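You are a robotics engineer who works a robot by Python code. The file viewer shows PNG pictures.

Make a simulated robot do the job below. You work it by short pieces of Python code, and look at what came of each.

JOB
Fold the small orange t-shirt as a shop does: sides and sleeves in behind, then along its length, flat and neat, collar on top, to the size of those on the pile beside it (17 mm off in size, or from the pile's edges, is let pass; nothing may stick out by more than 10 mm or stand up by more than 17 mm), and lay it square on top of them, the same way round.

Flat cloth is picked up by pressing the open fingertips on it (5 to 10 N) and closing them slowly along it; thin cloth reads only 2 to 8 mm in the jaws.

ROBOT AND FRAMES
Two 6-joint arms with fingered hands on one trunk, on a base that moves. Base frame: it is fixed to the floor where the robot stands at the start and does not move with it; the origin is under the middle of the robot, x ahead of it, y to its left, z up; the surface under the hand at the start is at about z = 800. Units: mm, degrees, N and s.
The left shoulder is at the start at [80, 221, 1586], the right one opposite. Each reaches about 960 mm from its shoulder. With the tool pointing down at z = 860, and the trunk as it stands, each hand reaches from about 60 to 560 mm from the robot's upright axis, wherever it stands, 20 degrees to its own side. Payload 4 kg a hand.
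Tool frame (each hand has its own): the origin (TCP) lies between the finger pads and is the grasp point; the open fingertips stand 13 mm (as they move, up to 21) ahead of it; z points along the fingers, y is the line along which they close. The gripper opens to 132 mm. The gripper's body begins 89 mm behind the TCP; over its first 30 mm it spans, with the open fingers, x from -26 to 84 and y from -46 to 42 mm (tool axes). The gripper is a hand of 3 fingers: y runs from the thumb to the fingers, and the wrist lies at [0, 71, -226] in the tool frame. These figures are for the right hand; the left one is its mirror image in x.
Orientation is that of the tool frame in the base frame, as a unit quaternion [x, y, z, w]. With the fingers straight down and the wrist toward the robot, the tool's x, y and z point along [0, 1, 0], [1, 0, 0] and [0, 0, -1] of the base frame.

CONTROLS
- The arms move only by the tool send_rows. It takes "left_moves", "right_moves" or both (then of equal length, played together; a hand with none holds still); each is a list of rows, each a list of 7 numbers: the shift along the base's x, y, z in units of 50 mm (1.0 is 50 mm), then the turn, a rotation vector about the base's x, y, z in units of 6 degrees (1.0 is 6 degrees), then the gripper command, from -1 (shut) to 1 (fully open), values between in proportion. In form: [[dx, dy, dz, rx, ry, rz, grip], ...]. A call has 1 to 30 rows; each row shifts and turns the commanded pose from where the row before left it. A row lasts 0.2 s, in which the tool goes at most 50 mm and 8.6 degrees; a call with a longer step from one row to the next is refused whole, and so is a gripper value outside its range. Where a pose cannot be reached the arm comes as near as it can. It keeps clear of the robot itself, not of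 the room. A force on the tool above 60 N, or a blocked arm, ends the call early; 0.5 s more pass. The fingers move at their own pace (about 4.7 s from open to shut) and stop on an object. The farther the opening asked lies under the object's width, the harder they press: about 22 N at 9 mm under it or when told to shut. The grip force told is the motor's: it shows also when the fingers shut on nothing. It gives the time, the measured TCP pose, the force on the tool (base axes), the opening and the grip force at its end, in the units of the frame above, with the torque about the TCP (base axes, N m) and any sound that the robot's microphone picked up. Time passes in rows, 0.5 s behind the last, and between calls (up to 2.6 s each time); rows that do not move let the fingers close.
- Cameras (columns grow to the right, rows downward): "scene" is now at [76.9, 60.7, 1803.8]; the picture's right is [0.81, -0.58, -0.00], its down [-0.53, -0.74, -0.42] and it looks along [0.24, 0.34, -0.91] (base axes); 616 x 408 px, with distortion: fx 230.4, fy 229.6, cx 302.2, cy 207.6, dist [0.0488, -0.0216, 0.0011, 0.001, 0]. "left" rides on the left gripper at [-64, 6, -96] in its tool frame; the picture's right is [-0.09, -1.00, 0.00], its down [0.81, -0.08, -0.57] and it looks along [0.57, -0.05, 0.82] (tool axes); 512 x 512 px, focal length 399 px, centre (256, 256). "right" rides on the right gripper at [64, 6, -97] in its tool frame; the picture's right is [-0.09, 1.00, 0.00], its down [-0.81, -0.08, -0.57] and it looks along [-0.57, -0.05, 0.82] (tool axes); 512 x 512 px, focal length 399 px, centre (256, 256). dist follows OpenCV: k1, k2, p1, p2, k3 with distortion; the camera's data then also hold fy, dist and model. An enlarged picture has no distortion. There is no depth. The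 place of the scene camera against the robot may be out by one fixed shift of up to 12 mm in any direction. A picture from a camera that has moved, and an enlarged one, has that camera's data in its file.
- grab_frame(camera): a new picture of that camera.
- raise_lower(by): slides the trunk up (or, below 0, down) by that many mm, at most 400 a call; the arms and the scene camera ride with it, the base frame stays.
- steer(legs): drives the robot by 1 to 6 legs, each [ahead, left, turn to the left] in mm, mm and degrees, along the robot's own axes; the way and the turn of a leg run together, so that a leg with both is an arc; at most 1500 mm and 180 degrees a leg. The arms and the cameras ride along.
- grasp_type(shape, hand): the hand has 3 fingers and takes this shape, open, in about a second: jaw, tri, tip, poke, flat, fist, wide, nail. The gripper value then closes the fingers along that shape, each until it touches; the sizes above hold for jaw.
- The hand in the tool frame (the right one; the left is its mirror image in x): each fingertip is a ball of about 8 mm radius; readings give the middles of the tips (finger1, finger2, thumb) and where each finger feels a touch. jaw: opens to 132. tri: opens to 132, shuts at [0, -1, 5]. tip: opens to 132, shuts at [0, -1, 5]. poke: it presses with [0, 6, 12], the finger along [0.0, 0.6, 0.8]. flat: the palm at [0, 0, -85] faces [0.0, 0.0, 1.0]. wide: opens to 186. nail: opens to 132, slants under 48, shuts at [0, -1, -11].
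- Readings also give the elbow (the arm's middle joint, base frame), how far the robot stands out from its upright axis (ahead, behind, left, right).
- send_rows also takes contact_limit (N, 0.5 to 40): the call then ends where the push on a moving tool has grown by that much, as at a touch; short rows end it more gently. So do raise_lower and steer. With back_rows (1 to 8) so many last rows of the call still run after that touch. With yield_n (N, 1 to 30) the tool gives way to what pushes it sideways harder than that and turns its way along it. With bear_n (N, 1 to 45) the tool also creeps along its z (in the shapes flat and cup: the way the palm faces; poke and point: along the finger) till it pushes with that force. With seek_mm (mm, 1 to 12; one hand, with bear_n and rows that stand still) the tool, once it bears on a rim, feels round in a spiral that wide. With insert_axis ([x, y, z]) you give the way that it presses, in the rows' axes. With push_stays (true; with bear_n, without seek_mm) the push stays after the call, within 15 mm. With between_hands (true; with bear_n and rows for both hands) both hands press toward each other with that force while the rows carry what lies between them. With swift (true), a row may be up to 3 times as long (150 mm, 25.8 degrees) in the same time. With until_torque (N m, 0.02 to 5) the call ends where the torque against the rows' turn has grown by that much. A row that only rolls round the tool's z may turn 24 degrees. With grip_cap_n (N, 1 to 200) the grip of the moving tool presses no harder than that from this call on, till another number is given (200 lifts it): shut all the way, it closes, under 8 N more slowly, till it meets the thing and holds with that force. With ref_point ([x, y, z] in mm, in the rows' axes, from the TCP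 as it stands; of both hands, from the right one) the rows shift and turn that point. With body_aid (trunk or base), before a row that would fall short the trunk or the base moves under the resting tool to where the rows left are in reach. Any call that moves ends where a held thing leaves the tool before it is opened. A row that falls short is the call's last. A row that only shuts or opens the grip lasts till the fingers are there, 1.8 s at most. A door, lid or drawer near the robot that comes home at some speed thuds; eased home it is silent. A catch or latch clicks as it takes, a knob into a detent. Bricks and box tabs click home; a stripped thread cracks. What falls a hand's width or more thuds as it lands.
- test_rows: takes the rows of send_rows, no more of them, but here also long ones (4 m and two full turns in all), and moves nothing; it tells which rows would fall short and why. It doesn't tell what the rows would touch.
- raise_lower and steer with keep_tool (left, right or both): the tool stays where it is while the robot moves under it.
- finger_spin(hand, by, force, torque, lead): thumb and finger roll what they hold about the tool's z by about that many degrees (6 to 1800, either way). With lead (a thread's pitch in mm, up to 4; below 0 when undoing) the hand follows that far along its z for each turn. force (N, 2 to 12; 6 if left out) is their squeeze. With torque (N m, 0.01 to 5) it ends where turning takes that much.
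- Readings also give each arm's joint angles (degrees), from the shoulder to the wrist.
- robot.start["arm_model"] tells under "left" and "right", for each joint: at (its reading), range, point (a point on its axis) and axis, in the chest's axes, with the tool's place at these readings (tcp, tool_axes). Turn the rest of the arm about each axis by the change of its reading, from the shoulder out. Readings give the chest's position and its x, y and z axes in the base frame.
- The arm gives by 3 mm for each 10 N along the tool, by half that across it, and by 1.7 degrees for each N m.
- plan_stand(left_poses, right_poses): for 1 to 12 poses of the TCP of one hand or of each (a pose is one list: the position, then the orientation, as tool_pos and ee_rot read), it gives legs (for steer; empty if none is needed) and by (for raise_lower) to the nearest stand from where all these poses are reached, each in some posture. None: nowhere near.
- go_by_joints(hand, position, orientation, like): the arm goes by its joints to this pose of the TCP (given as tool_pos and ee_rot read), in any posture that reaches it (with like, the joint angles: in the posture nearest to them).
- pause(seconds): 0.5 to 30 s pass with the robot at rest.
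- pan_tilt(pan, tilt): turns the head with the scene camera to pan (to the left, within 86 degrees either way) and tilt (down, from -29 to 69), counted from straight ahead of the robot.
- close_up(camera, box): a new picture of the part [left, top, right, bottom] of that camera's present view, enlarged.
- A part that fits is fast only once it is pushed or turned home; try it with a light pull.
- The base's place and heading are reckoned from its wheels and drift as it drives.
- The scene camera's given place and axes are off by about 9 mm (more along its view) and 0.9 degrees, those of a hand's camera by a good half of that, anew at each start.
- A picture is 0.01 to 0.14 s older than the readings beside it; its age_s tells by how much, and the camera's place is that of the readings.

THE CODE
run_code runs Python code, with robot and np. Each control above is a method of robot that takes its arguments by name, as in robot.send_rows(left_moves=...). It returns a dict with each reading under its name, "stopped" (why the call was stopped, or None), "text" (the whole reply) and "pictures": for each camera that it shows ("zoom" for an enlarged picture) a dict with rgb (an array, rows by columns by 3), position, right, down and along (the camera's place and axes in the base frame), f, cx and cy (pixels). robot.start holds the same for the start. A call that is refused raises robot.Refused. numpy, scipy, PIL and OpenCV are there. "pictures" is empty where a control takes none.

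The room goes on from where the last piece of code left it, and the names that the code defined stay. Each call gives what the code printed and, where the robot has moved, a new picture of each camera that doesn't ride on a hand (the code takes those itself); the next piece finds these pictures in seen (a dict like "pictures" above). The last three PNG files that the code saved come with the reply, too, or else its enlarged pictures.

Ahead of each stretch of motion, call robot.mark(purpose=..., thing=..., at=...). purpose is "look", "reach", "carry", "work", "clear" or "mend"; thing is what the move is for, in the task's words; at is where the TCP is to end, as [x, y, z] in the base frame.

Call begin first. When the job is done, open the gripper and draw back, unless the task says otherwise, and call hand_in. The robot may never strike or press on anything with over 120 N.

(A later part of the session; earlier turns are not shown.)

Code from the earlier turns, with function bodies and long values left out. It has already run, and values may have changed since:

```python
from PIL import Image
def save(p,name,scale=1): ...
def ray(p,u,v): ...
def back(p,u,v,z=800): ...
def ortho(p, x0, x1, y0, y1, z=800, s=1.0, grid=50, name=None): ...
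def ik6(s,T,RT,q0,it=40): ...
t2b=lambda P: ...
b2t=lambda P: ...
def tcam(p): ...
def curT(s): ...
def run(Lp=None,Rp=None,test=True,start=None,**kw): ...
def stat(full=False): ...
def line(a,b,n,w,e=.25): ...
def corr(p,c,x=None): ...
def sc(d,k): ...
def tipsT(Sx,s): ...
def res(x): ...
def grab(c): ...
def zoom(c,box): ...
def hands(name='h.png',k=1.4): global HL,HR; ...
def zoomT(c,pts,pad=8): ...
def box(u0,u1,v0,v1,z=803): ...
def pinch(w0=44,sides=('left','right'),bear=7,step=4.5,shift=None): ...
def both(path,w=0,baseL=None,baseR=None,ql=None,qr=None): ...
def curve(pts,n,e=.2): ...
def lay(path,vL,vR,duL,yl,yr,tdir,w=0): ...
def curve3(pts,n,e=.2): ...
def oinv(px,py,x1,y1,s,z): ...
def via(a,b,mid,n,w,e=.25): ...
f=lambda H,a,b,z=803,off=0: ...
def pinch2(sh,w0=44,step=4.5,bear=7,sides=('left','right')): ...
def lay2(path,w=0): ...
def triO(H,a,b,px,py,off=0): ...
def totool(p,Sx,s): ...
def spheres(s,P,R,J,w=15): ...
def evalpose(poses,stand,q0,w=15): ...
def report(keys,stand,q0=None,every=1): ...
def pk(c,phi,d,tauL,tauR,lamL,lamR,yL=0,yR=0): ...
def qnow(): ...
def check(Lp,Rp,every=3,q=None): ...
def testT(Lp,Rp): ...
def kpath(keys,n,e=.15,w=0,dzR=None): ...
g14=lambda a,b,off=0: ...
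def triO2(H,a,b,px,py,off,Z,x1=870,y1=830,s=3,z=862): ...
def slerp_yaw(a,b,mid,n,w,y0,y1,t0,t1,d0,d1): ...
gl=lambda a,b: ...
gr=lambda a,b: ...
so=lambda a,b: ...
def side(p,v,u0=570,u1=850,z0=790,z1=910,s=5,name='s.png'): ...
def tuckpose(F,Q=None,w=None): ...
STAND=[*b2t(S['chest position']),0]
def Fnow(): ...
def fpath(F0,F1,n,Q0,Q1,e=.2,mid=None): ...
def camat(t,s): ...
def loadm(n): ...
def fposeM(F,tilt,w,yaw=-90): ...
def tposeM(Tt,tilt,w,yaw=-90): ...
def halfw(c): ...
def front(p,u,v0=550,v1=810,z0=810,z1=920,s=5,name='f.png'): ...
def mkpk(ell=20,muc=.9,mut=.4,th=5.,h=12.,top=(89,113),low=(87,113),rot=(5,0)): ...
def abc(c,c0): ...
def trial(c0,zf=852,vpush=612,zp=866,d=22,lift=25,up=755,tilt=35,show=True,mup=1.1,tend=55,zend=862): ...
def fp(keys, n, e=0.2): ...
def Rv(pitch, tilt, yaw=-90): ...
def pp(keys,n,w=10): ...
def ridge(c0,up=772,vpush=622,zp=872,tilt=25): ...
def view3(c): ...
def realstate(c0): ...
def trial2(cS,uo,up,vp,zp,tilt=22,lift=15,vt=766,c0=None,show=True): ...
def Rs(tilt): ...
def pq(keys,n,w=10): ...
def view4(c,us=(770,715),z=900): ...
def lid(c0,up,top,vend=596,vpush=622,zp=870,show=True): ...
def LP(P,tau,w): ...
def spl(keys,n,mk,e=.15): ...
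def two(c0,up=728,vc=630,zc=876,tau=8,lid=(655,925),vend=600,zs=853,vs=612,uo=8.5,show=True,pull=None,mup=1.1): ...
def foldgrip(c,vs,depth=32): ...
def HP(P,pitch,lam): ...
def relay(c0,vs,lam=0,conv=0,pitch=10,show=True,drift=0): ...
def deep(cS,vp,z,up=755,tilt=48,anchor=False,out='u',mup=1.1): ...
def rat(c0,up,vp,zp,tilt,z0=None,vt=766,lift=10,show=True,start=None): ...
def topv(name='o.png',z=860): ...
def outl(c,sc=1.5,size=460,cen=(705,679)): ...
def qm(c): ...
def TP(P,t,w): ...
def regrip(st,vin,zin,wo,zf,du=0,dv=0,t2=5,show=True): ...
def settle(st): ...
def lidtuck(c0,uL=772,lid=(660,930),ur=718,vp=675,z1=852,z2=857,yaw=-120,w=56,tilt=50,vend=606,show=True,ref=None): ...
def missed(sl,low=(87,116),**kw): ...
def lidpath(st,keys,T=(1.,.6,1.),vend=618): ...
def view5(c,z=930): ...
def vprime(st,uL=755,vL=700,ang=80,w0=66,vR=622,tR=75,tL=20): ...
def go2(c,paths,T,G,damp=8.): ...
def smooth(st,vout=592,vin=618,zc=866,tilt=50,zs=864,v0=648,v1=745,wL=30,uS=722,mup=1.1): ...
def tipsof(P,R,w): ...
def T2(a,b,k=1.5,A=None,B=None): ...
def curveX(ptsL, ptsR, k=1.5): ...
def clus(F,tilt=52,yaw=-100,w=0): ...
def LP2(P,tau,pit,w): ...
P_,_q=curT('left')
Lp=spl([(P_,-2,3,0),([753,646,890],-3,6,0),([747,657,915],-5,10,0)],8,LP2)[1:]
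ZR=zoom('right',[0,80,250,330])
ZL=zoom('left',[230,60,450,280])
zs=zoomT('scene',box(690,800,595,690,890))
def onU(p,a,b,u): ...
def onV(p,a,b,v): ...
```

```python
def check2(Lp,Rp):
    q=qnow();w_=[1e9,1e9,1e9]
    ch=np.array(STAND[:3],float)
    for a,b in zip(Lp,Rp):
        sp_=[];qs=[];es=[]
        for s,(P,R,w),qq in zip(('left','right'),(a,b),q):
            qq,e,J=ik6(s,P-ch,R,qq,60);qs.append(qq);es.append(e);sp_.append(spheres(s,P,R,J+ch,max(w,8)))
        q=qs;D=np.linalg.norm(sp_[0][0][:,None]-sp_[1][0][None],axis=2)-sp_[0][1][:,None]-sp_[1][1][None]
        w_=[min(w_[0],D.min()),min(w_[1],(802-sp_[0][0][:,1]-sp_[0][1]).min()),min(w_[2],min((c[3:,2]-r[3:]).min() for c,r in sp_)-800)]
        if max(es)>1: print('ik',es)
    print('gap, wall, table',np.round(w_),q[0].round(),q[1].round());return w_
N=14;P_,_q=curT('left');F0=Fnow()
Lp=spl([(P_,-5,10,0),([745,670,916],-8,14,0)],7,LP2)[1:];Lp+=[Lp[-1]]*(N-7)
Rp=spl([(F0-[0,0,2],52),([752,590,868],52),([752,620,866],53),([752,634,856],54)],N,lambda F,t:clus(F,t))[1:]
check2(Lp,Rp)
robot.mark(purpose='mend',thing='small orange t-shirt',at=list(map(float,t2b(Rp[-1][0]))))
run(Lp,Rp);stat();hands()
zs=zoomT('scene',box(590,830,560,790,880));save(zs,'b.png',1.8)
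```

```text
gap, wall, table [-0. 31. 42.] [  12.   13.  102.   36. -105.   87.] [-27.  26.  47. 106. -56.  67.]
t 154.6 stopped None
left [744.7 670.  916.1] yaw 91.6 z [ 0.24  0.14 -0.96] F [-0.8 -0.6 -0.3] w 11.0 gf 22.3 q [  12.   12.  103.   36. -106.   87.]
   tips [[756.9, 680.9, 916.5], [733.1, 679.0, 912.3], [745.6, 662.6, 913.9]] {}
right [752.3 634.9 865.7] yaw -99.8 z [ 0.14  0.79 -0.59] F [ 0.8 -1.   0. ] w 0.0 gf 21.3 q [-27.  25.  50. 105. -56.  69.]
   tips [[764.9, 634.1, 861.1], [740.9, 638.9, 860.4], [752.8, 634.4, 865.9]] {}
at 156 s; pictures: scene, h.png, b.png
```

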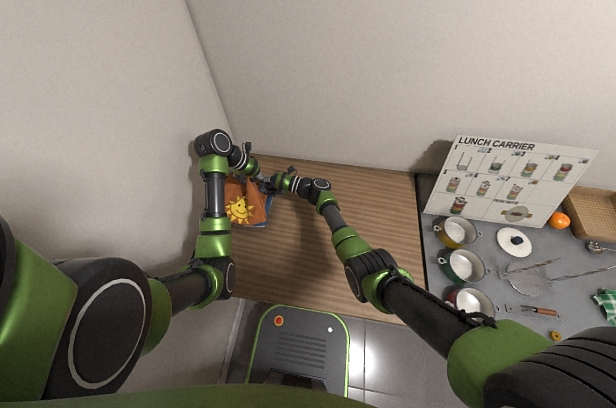

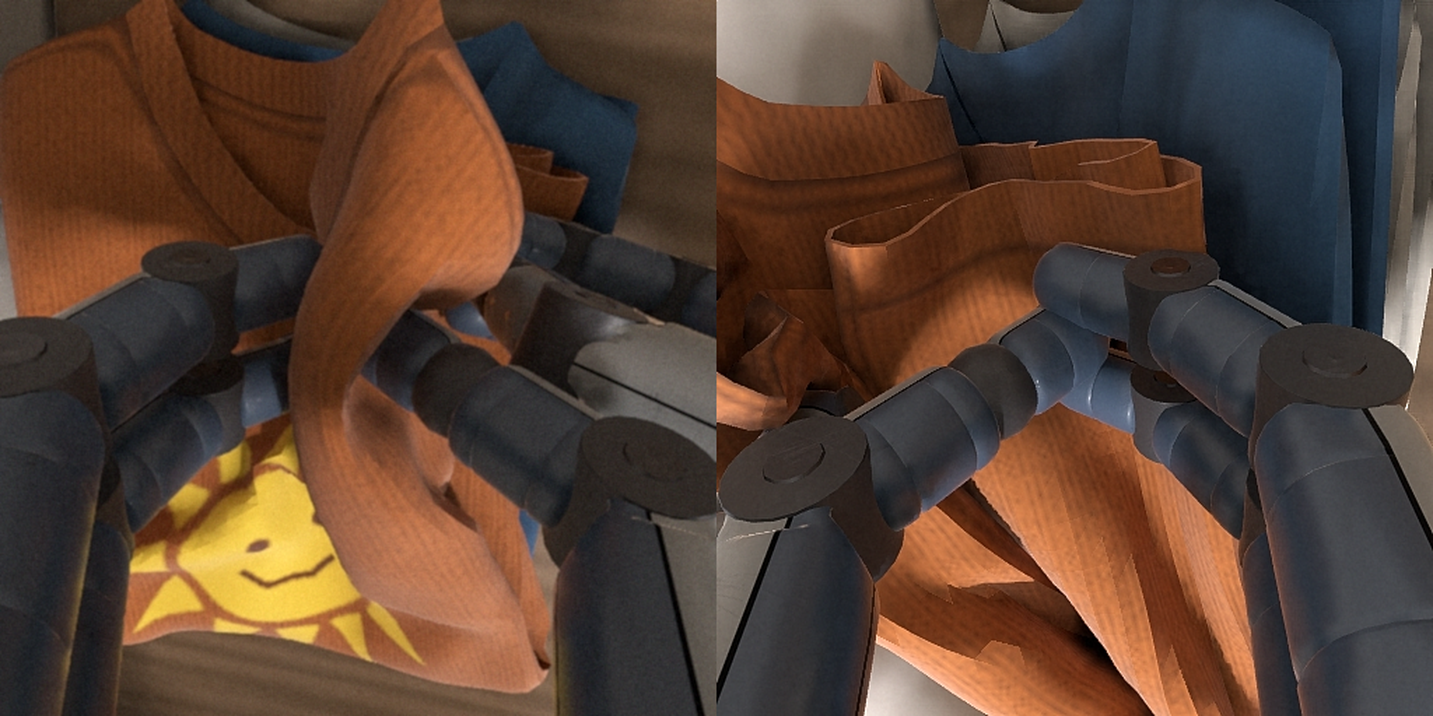

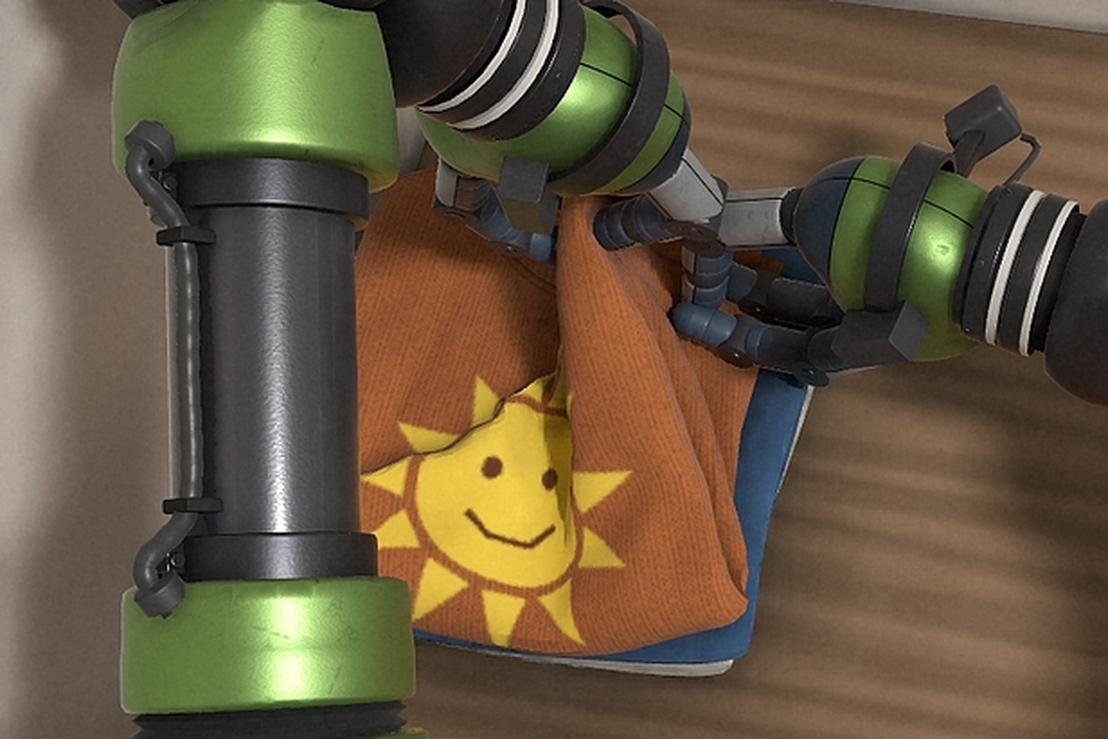

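```python
P_,Q_=curT('right')
Rp=[(P_+[0,0,-3.*i],Q_,0) for i in range(1,7)]
robot.mark(purpose='mend',thing='small orange t-shirt',at=list(map(float,t2b(Rp[-1][0]))))
r=run(None,Rp,contact_limit=4,grip_cap_n=8);stat();print(r['text'][:300]);hands()
```

```text
t 157.3 stopped stopped in row 4 (right hand): the force on the tool changed by as much as was asked; the commanded pose now lies on the row's line, as far along as the tool got
left [744.9 670.  916. ] yaw 91.6 z [ 0.24  0.14 -0.96] F [-0.9 -0.6 -0.3] w 11.0 gf 22.1 q [  12.   12.  103.   36. -106.   87.]
   tips [[757.1, 680.9, 916.4], [733.3, 679.0, 912.2], [745.8, 662.6, 913.8]] {}
right [752.2 634.7 863. ] yaw -100.1 z [ 0.14  0.8  -0.59] F [-0.9 -1.6  1.5] w 0.0 gf 9.1 q [-27.  26.  49. 106. -56.  68.]
   tips [[764.8, 633.9, 858.4], [740.7, 638.7, 857.8], [753.0, 636.9, 863.4]] {}
time_s: 157.3
left_tool_pos: [406.4, 915.8, 916.0]
left_ee_rot: [-0.212, 0.967, 0.093, 0.104]
left_force: [-0.6, -0.9, -0.3]
left_moment: [0.13, -0.1, 0.01]
left_grip_width: 11.0
left_gripper_force: 22.1
left_shape: jaw
left_fingertips: [[-11.9, 10.5, 4.0], [12.2, 8.7, 2.1], [-0.4, -7.7, 1.3]]
left_
at 158 s; pictures: scene, h.png
```

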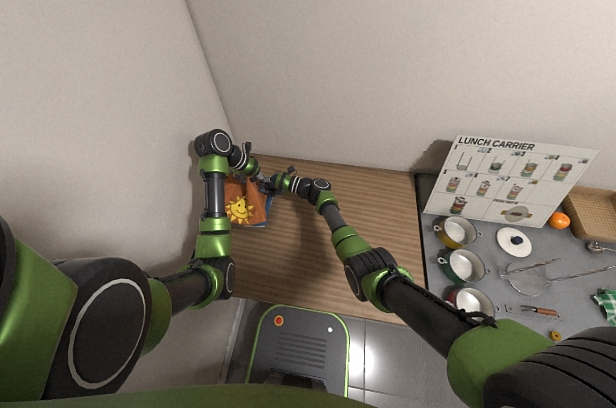

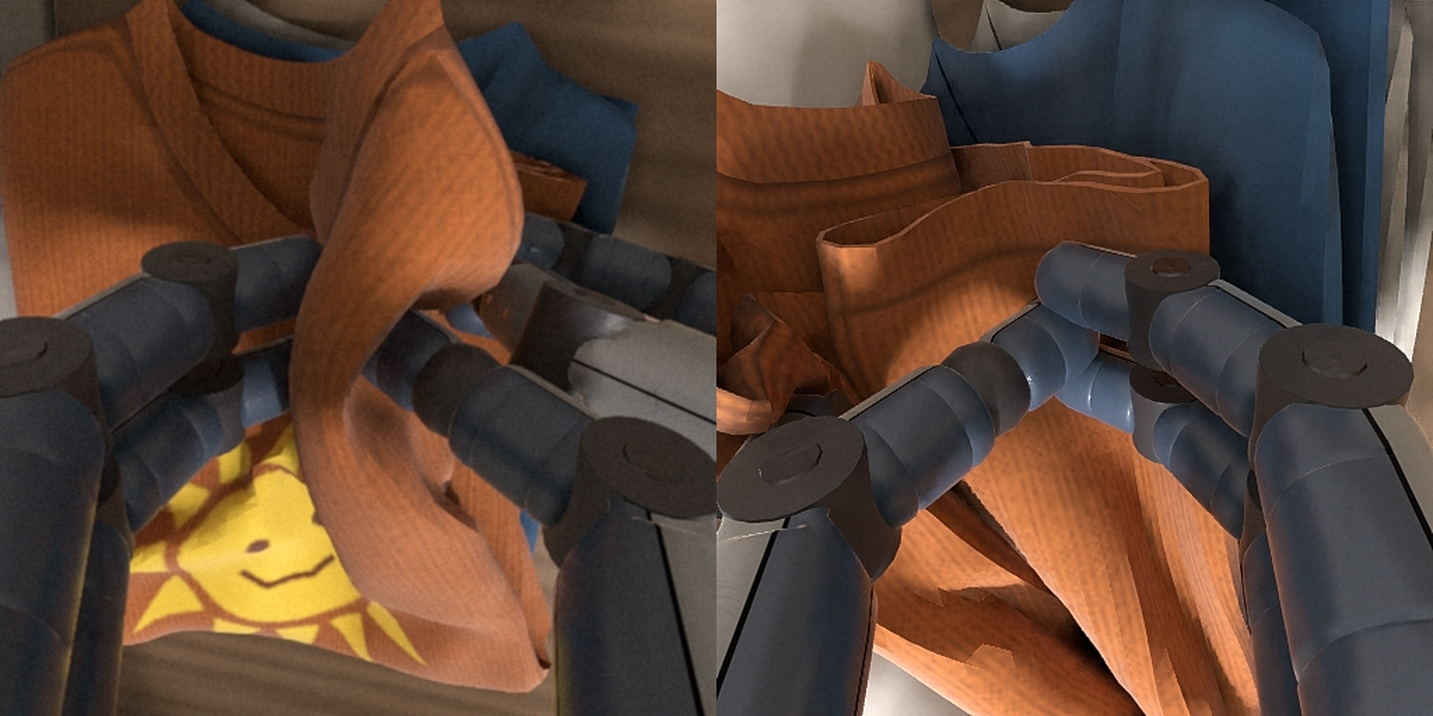

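```python
P_,Q_=curT('right');run(None,[(P_+[0,0,-1.5],Q_,0),(P_+[0,0,-3],Q_,0)]);stat()
P_,Q_=curT('left')
Lp=[(P_,Q_,0)]*2+[(P_+np.array([0,3,14.])*k,Q_,0) for k in(.15,.35,.6,.85,1)]
r=run(Lp,None,grip_cap_n=2);stat();hands()
zs=zoomT('scene',box(590,830,560,790,880));save(zs,'b.png',1.8)
```

```text
t 158.5 stopped None
left [744.2 669.9 916.4] yaw 91.6 z [ 0.24  0.14 -0.96] F [-1.1 -0.4 -0.3] w 11.0 gf 21.9 q [  12.   12.  103.   36. -106.   87.]
   tips [[756.4, 680.8, 916.8], [732.6, 678.9, 912.6], [745.1, 662.5, 914.2]] {}
right [752.  634.5 862.5] yaw -99.9 z [ 0.14  0.8  -0.59] F [-0.8 -1.   4.2] w 0.0 gf 8.6 q [-27.  26.  48. 106. -56.  68.]
   tips [[764.6, 633.8, 857.9], [740.5, 638.5, 857.3], [752.9, 637.6, 862.8]] {}
t 160.5 stopped None
left [744.4 672.8 930. ] yaw 91.6 z [ 0.24  0.14 -0.96] F [-1.  -0.3 -0.7] w 7.1 gf 2.1 q [  12.   13.  105.   36. -108.   88.]
   tips [[757.0, 683.9, 929.2], [733.5, 683.2, 923.4], [744.7, 662.5, 925.1]] {}
right [752.1 634.5 862.3] yaw -100.1 z [ 0.14  0.8  -0.59] F [-0.8 -1.2  4.8] w 0.0 gf 7.9 q [-27.  26.  48. 106. -56.  68.]
   tips [[764.7, 633.7, 857.7], [740.7, 638.0, 858.6], [753.0, 637.6, 862.6]] {}
at 162 s; pictures: scene, h.png, b.png
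```

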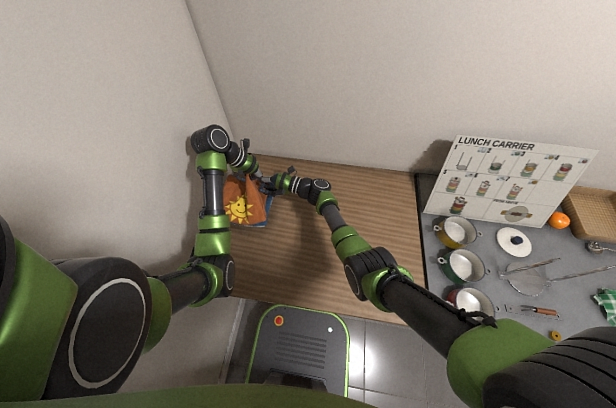

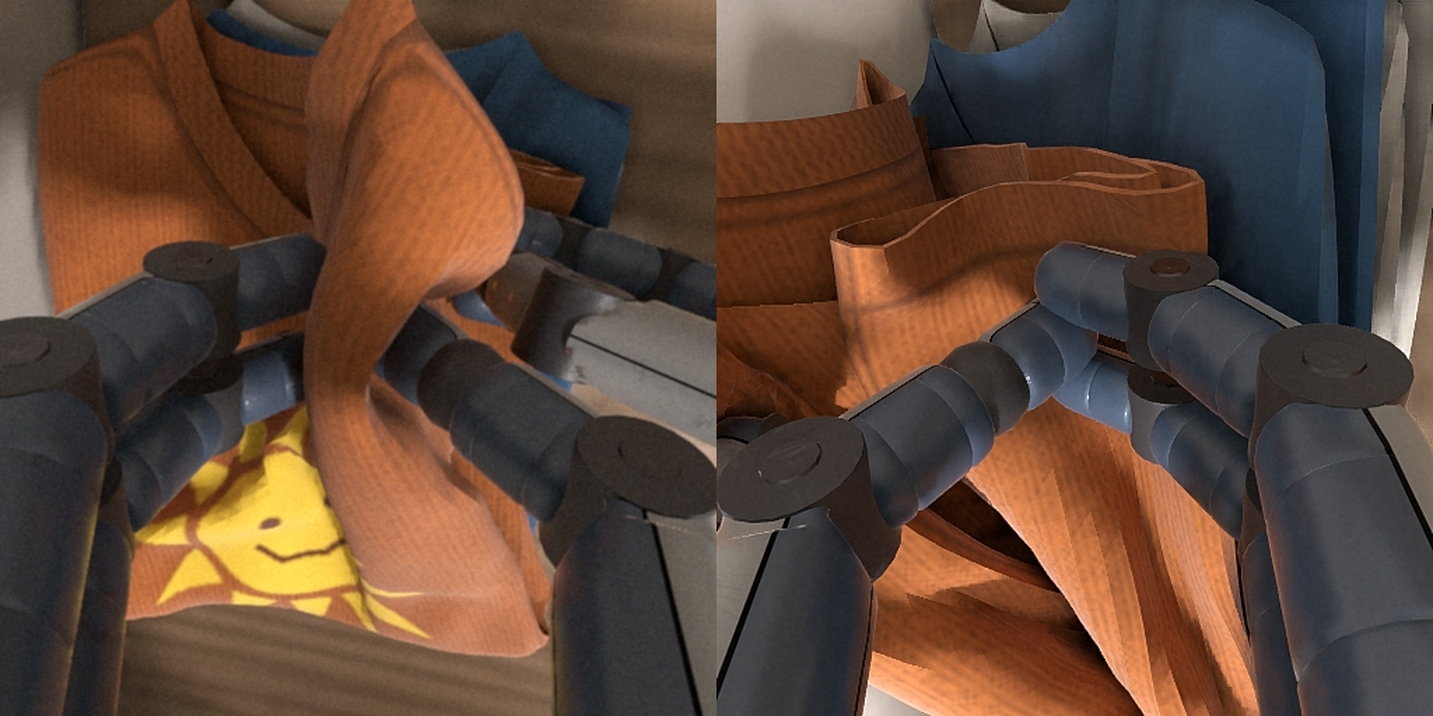

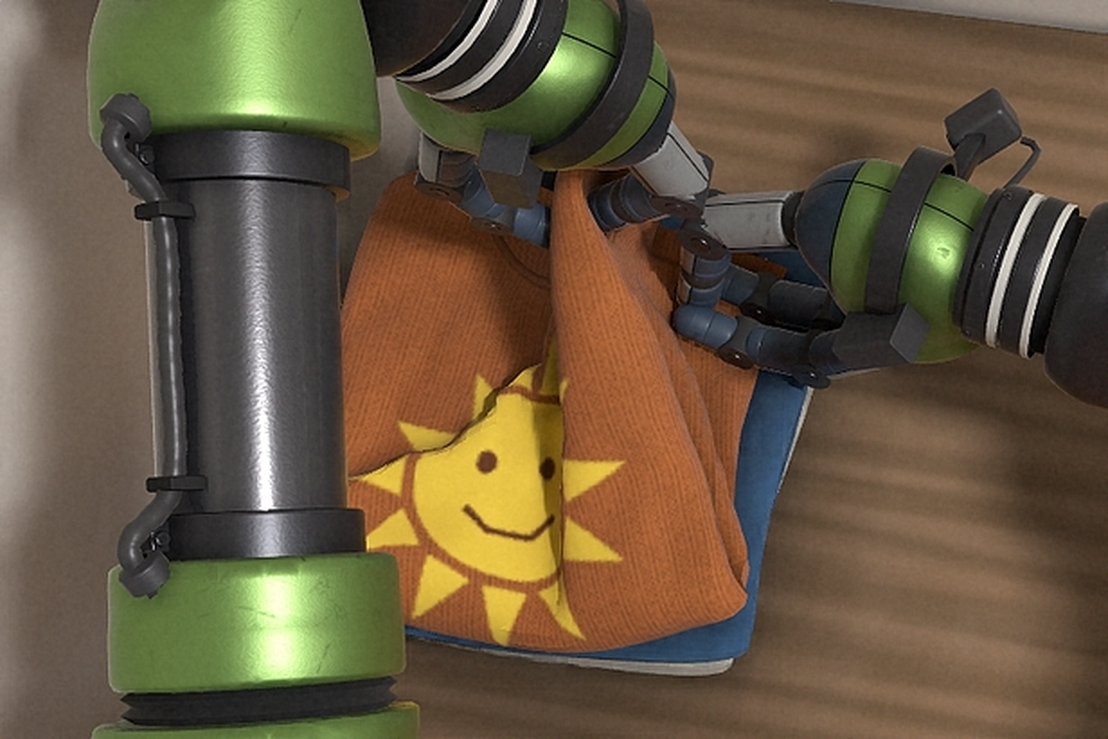

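```python
print(onU(HR,(833-717)/1.4,238/1.4,783),onU(HR,(1203-717)/1.4,182/1.4,783),onU(HR,(1000-717)/1.4,185/1.4,783))
N=12;P_,_q=curT('left');F0=Fnow();print(F0)
Lp=spl([(P_,-8,14,0),([743,684,934],-10,16,0)],6,LP2)[1:];Lp+=[Lp[-1]]*(N-6)
Rp=spl([(clusF:=curT('right')[0]+curT('right')[1]@[0,8,5],54),([755,632,868],59),([757,644,877],64),([757,660,874],66),([757,671,866],66)],N,lambda F,t:clus(F,t))[1:]
g_=check2(Lp,Rp)
robot.mark(purpose='mend',thing='small orange t-shirt',at=list(map(float,t2b(Rp[-1][0]))))
run(Lp,Rp,grip_cap_n=10);stat();hands()
zs=zoomT('scene',box(590,830,560,790,880));save(zs,'b.png',1.8)
```

```text
[783.  655.2 894.8] [783.  602.8 851. ] [783.  656.2 857.9]
[752.66901162 635.862665   858.16256332]
ik [np.float64(0.004531797632917921), np.float64(2.0175020249143953)]
gap, wall, table [ 4. 25. 40.] [  13.   12.  105.   34. -106.   86.] [-30.  40.  16. 128. -69.  43.]
t 164.9 stopped None
left [743.6 684.1 934.4] yaw 93.0 z [ 0.27  0.17 -0.95] F [-0.7 -0.3 -0.4] w 5.8 gf 10.1 q [  13.   12.  107.   34. -107.   87.]
   tips [[755.5, 694.2, 934.8], [733.1, 693.8, 927.7], [745.0, 674.4, 929.6]] {}
right [756.9 670.6 872.2] yaw -99.9 z [ 0.16  0.9  -0.41] F [ 0.9 -1.2  0.5] w 0.0 gf 10.2 q [-30.  38.  20. 127. -68.  44.]
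   tips [[769.6, 670.6, 868.0], [745.7, 674.6, 867.5], [757.2, 673.4, 872.6]] {}
at 166 s; pictures: scene, h.png, b.png
```

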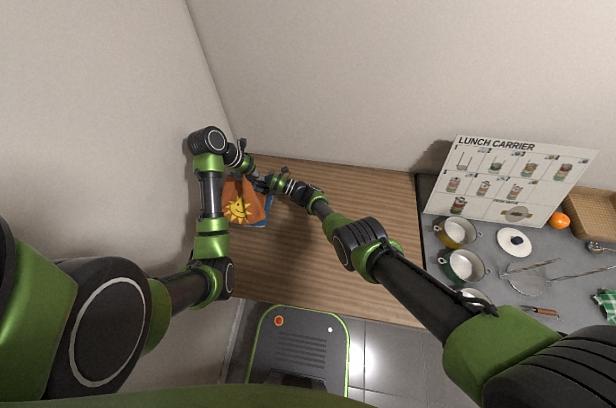

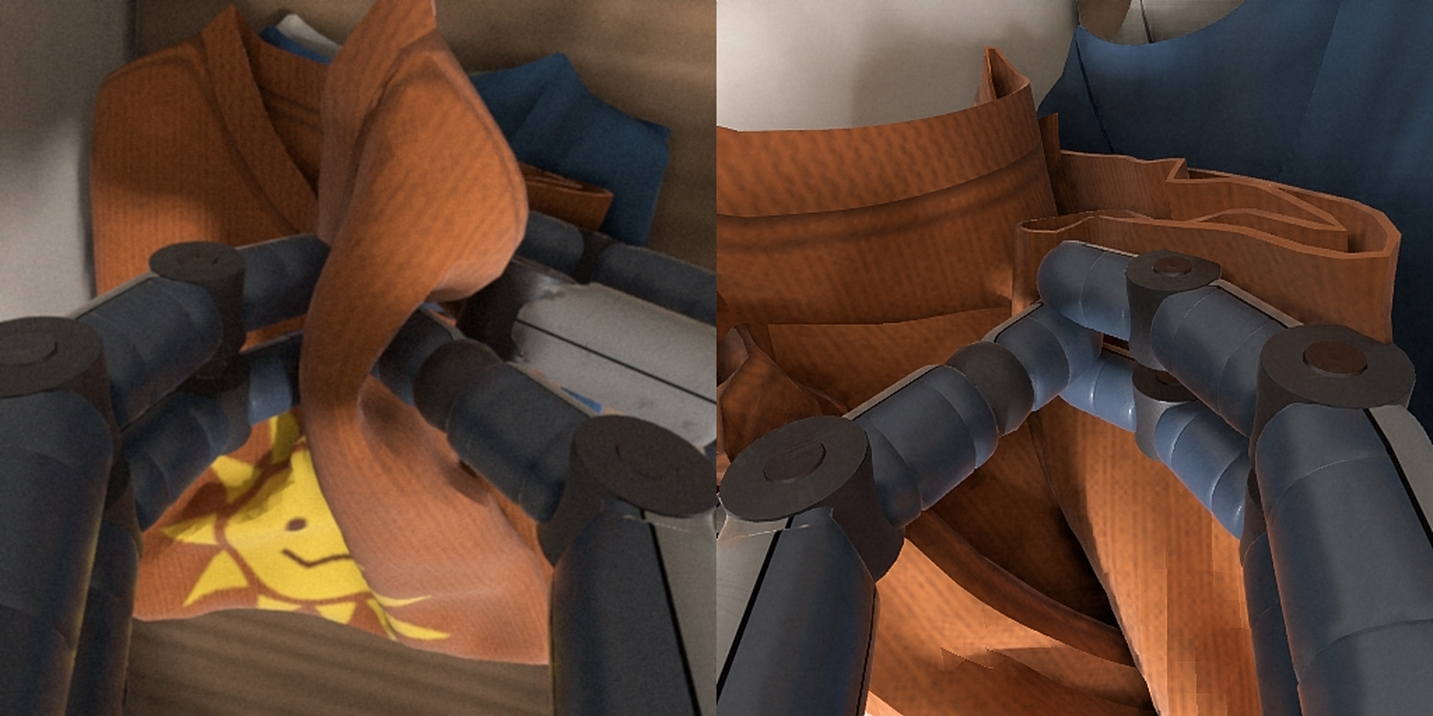

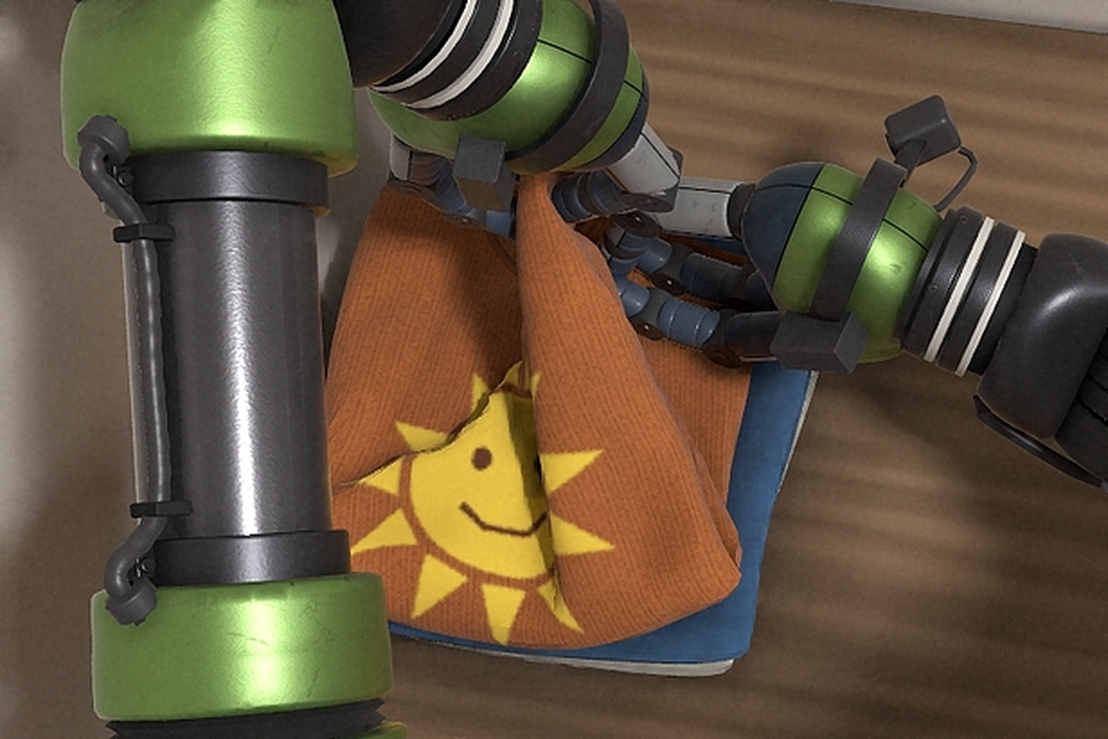

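```python
F0=curT('right')[0]+curT('right')[1]@[0,8,5]
Rp=spl([(F0,66),([757,655,873],64),([757,610,876],60),([757,560,880],58)],9,lambda F,t:clus(F,t))[1:]
check2([(*curT('left'),0)]*len(Rp),Rp)
robot.mark(purpose='mend',thing='small orange t-shirt',at=list(map(float,t2b(Rp[-1][0]))))
run(None,Rp);stat();hands()
ZR=zoom('right',[0,60,400,460]);save(ZR,'a.png',2)
zs=zoomT('scene',box(590,830,560,790,880));save(zs,'b.png',1.8)
```

```text
gap, wall, table [ 6. 25. 43.] [  13.   12.  105.   34. -106.   86.] [-19.  20.  59. 105. -64.  74.]
t 168.9 stopped None
left [743.6 684.  934.4] yaw 93.0 z [ 0.27  0.17 -0.95] F [-1.  -0.2 -0.6] w 5.8 gf 10.1 q [  13.   12.  107.   34. -107.   87.]
   tips [[755.5, 694.1, 934.8], [733.2, 693.7, 927.7], [745.0, 674.3, 929.6]] {}
right [756.4 558.8 889.8] yaw -100.0 z [ 0.14  0.84 -0.53] F [ 0.6 -0.5 -1.1] w 0.0 gf 3.6 q [-19.  19.  61. 104. -64.  74.]
   tips [[768.5, 558.4, 883.3], [744.5, 563.0, 883.3], [757.1, 562.3, 890.9]] {}
at 169 s; pictures: scene, h.png, a.png, b.png
```

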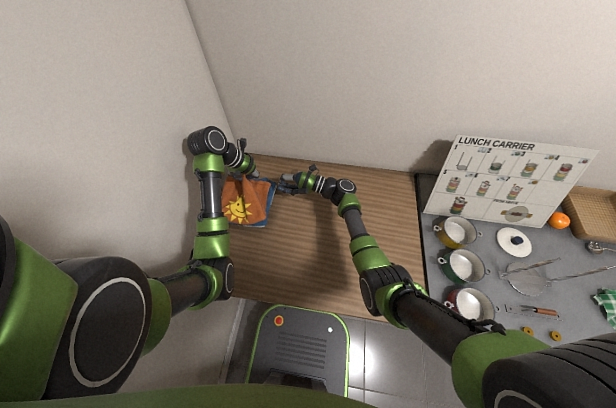

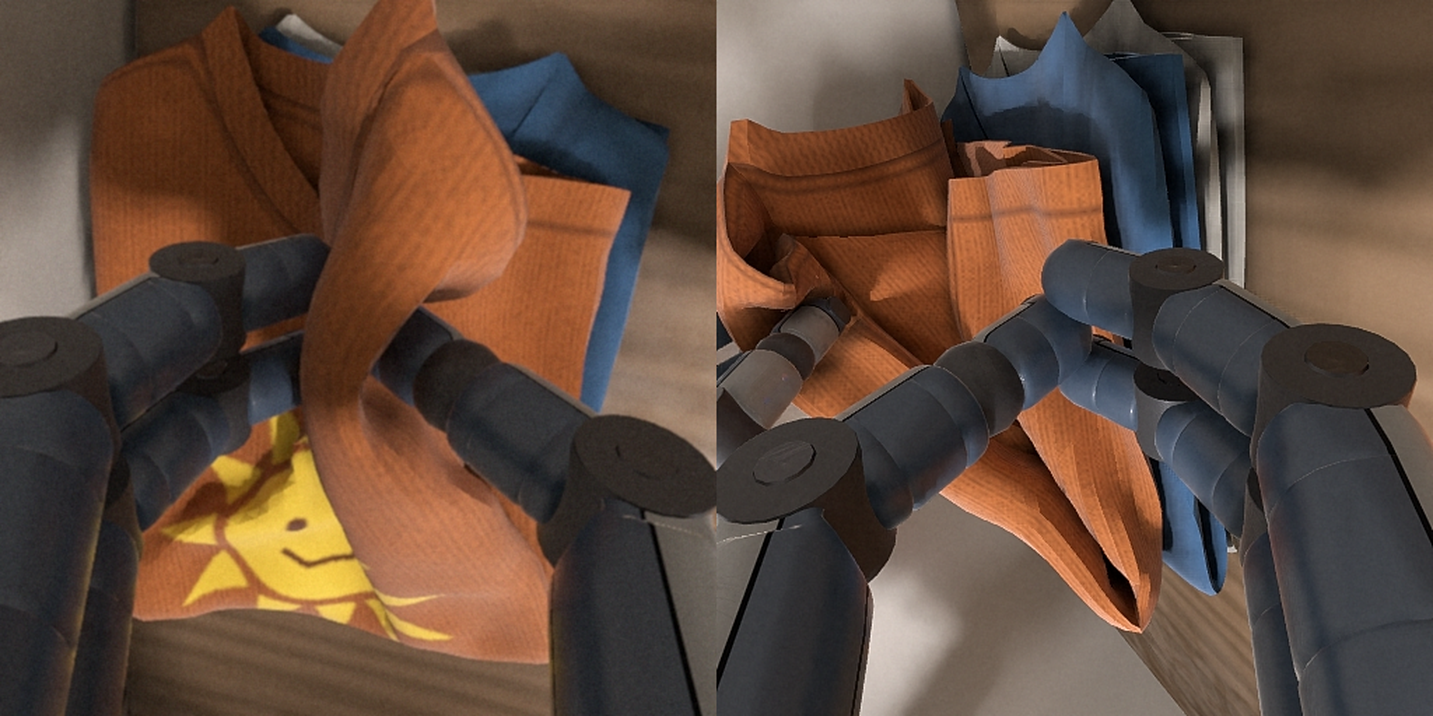

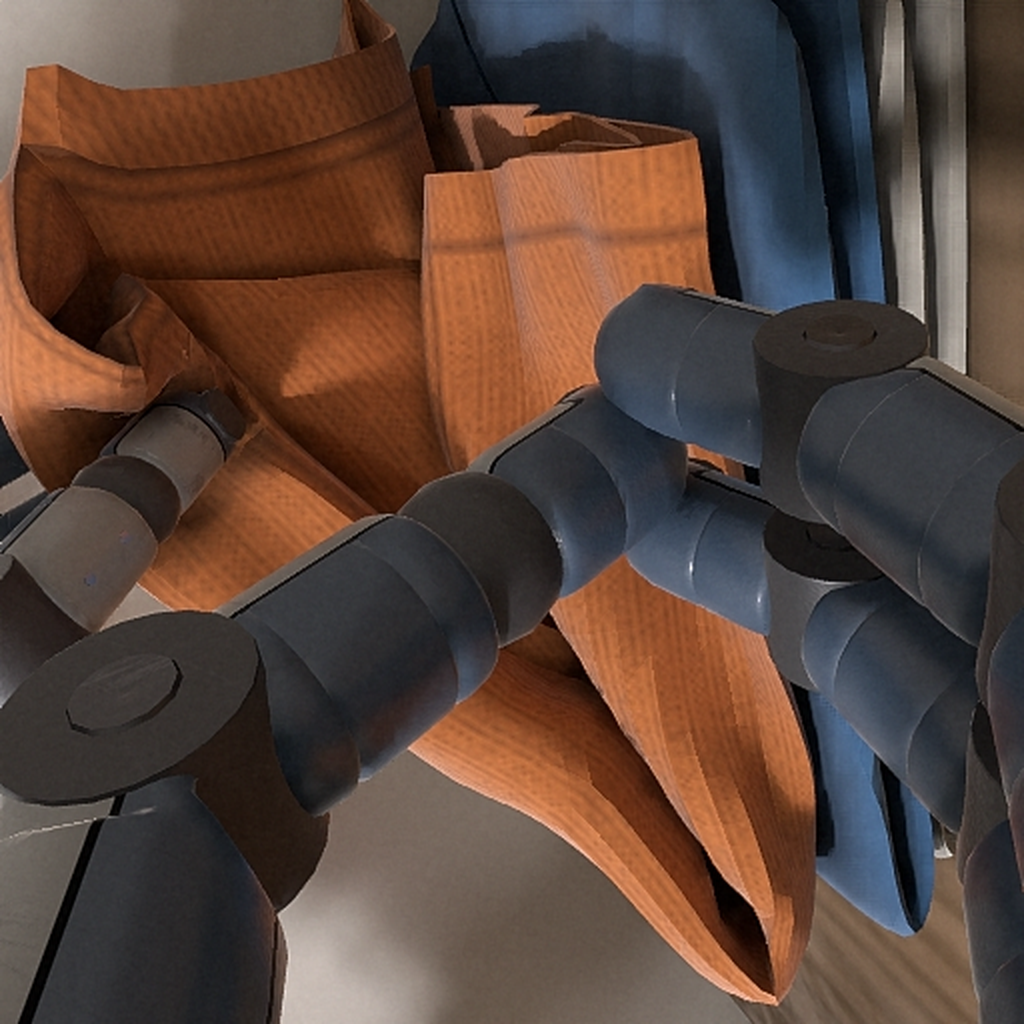

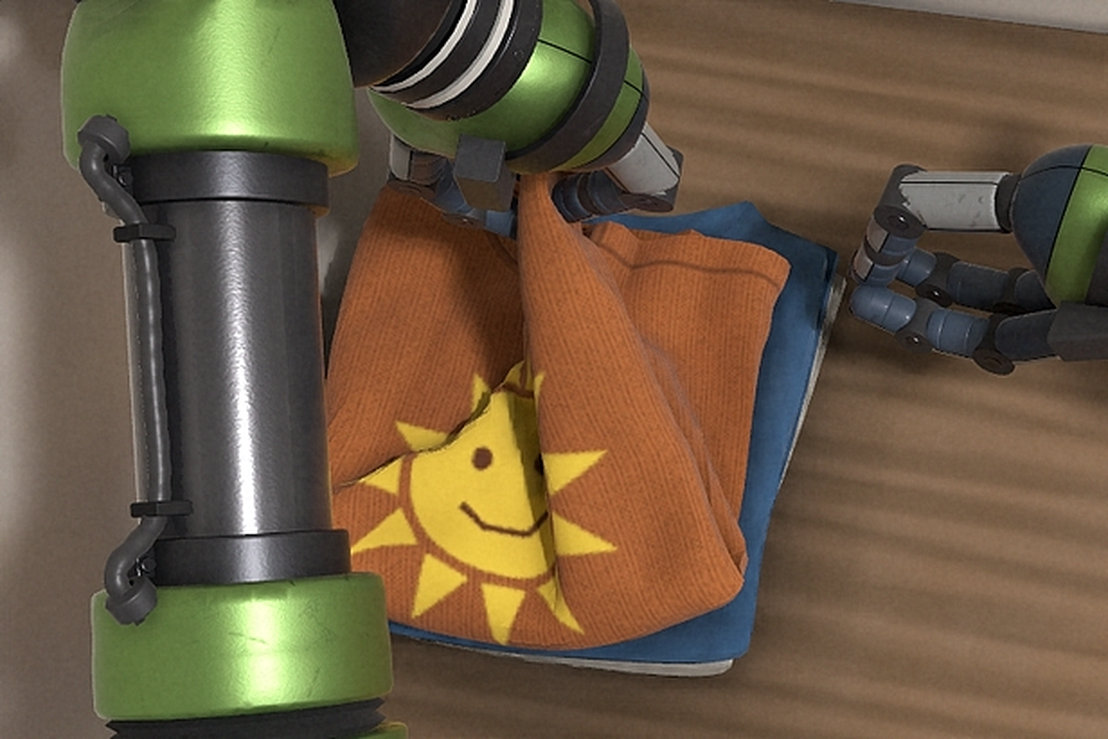

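```python
N=18;P_,_q=curT('left');F0=curT('right')[0]+curT('right')[1]@[0,8,5]
Lp=spl([(P_,-10,16,0),([749,660,915],-22,11,0),([755,643,888],-38,5,0),([757,636,872],-50,1,0)],N,LP2)[1:]
Rp=spl([(F0,58),([715,535,884],54),([650,535,884],48)],11,lambda F,t:clus(F,t))[1:];Rp+=[Rp[-1]]*(N-11)
check2(Lp,Rp)
robot.mark(purpose='mend',thing='small orange t-shirt',at=list(map(float,t2b(Lp[-1][0]))))
run(Lp,Rp);stat();hands()
zs=zoomT('scene',box(590,830,560,790,880));save(zs,'b.png',1.8)
```

```text
gap, wall, table [28. 28. 55.] [ -12.   21.   78.  -10. -100.  101.] [-22.   1.  91.  86. -58.  94.]
t 173.4 stopped None
left [756.7 635.4 871.7] yaw 91.0 z [ 0.01  0.77 -0.64] F [-0.6 -0.3  0.4] w 5.8 gf 10.0 q [ -13.   20.   79.  -10. -101.  101.]
   tips [[768.3, 645.9, 876.3], [744.9, 645.2, 875.1], [756.7, 632.0, 862.4]] {}
right [650.4 536.4 893.8] yaw -99.9 z [ 0.13  0.73 -0.67] F [ 0.6 -0.1  0.2] w 0.0 gf 2.9 q [-22.   1.  92.  86. -58.  94.]
   tips [[661.8, 533.3, 887.3], [638.7, 538.0, 887.2], [651.3, 539.6, 895.0]] {}
at 173 s; pictures: scene, h.png, b.png
```

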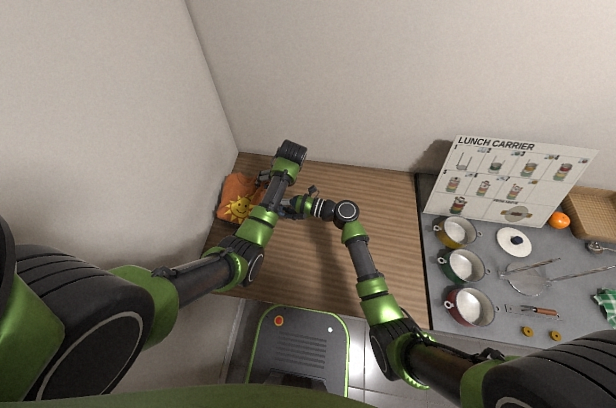

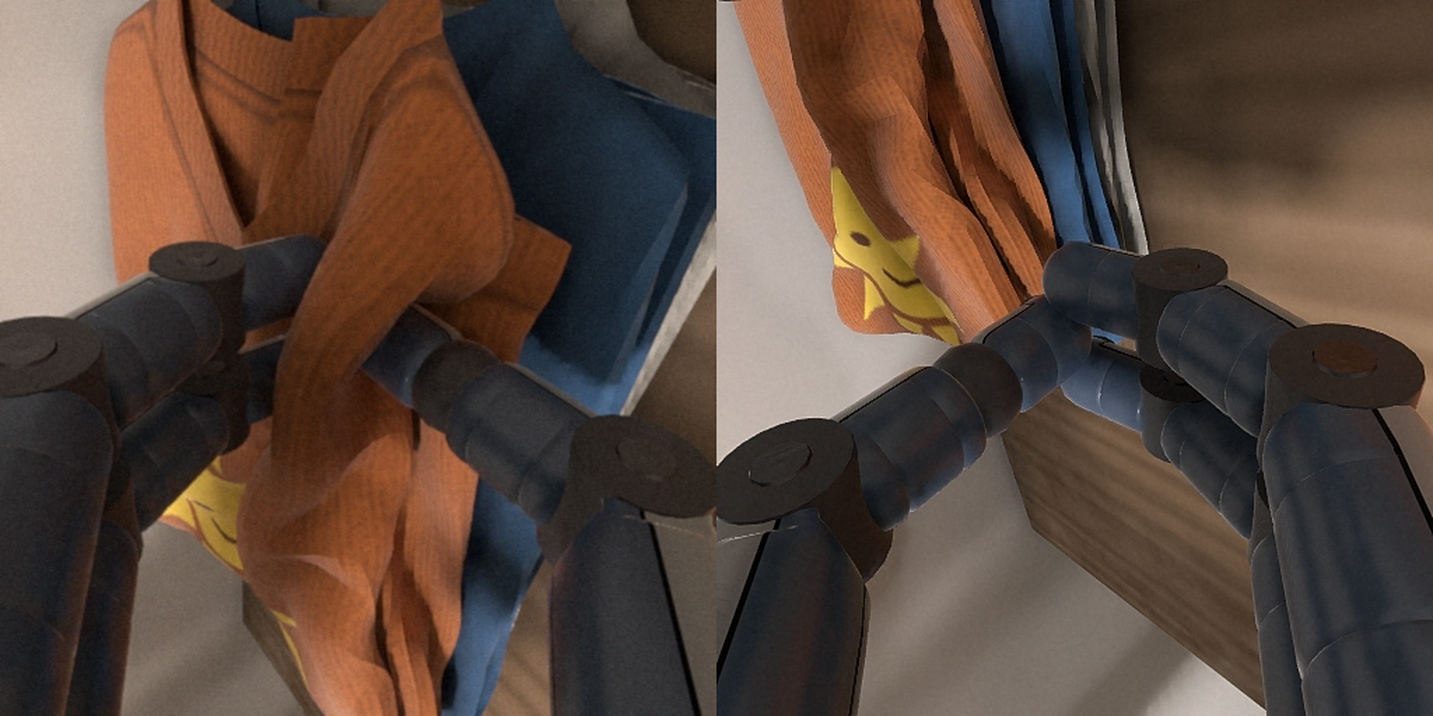

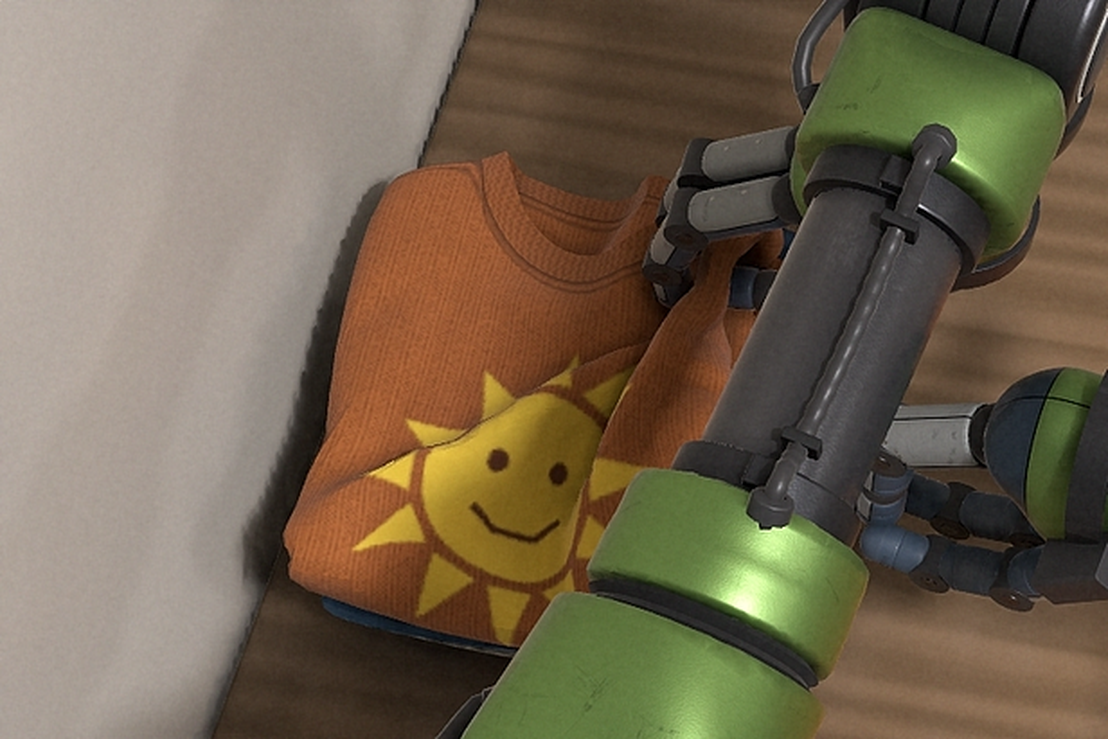

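```python
stat()
zs=zoomT('scene',box(590,830,580,790,865));ortho(zs,560,860,540,810,z=862,s=3,grid=20,name='o.png')
ZL=zoom('left',[60,0,480,420]);ZR=zoom('right',[0,0,300,300])
Image.fromarray(np.hstack([ZL['rgb'],ZR['rgb']]).astype(np.uint8)).resize((1536,768),Image.LANCZOS).save('a.png')
```

```text
t 173.4 stopped None
left [756.7 635.4 871.7] yaw 91.0 z [ 0.01  0.77 -0.64] F [-0.6 -0.3  0.4] w 5.8 gf 10.0 q [ -13.   20.   79.  -10. -101.  101.]
   tips [[768.3, 645.9, 876.3], [744.9, 645.2, 875.1], [756.7, 632.0, 862.4]] {}
right [650.4 536.4 893.8] yaw -99.9 z [ 0.13  0.73 -0.67] F [ 0.6 -0.1  0.2] w 0.0 gf 2.9 q [-22.   1.  92.  86. -58.  94.]
   tips [[661.8, 533.3, 887.3], [638.7, 538.0, 887.2], [651.3, 539.6, 895.0]] {}
at 173 s; pictures: o.png, a.png
```

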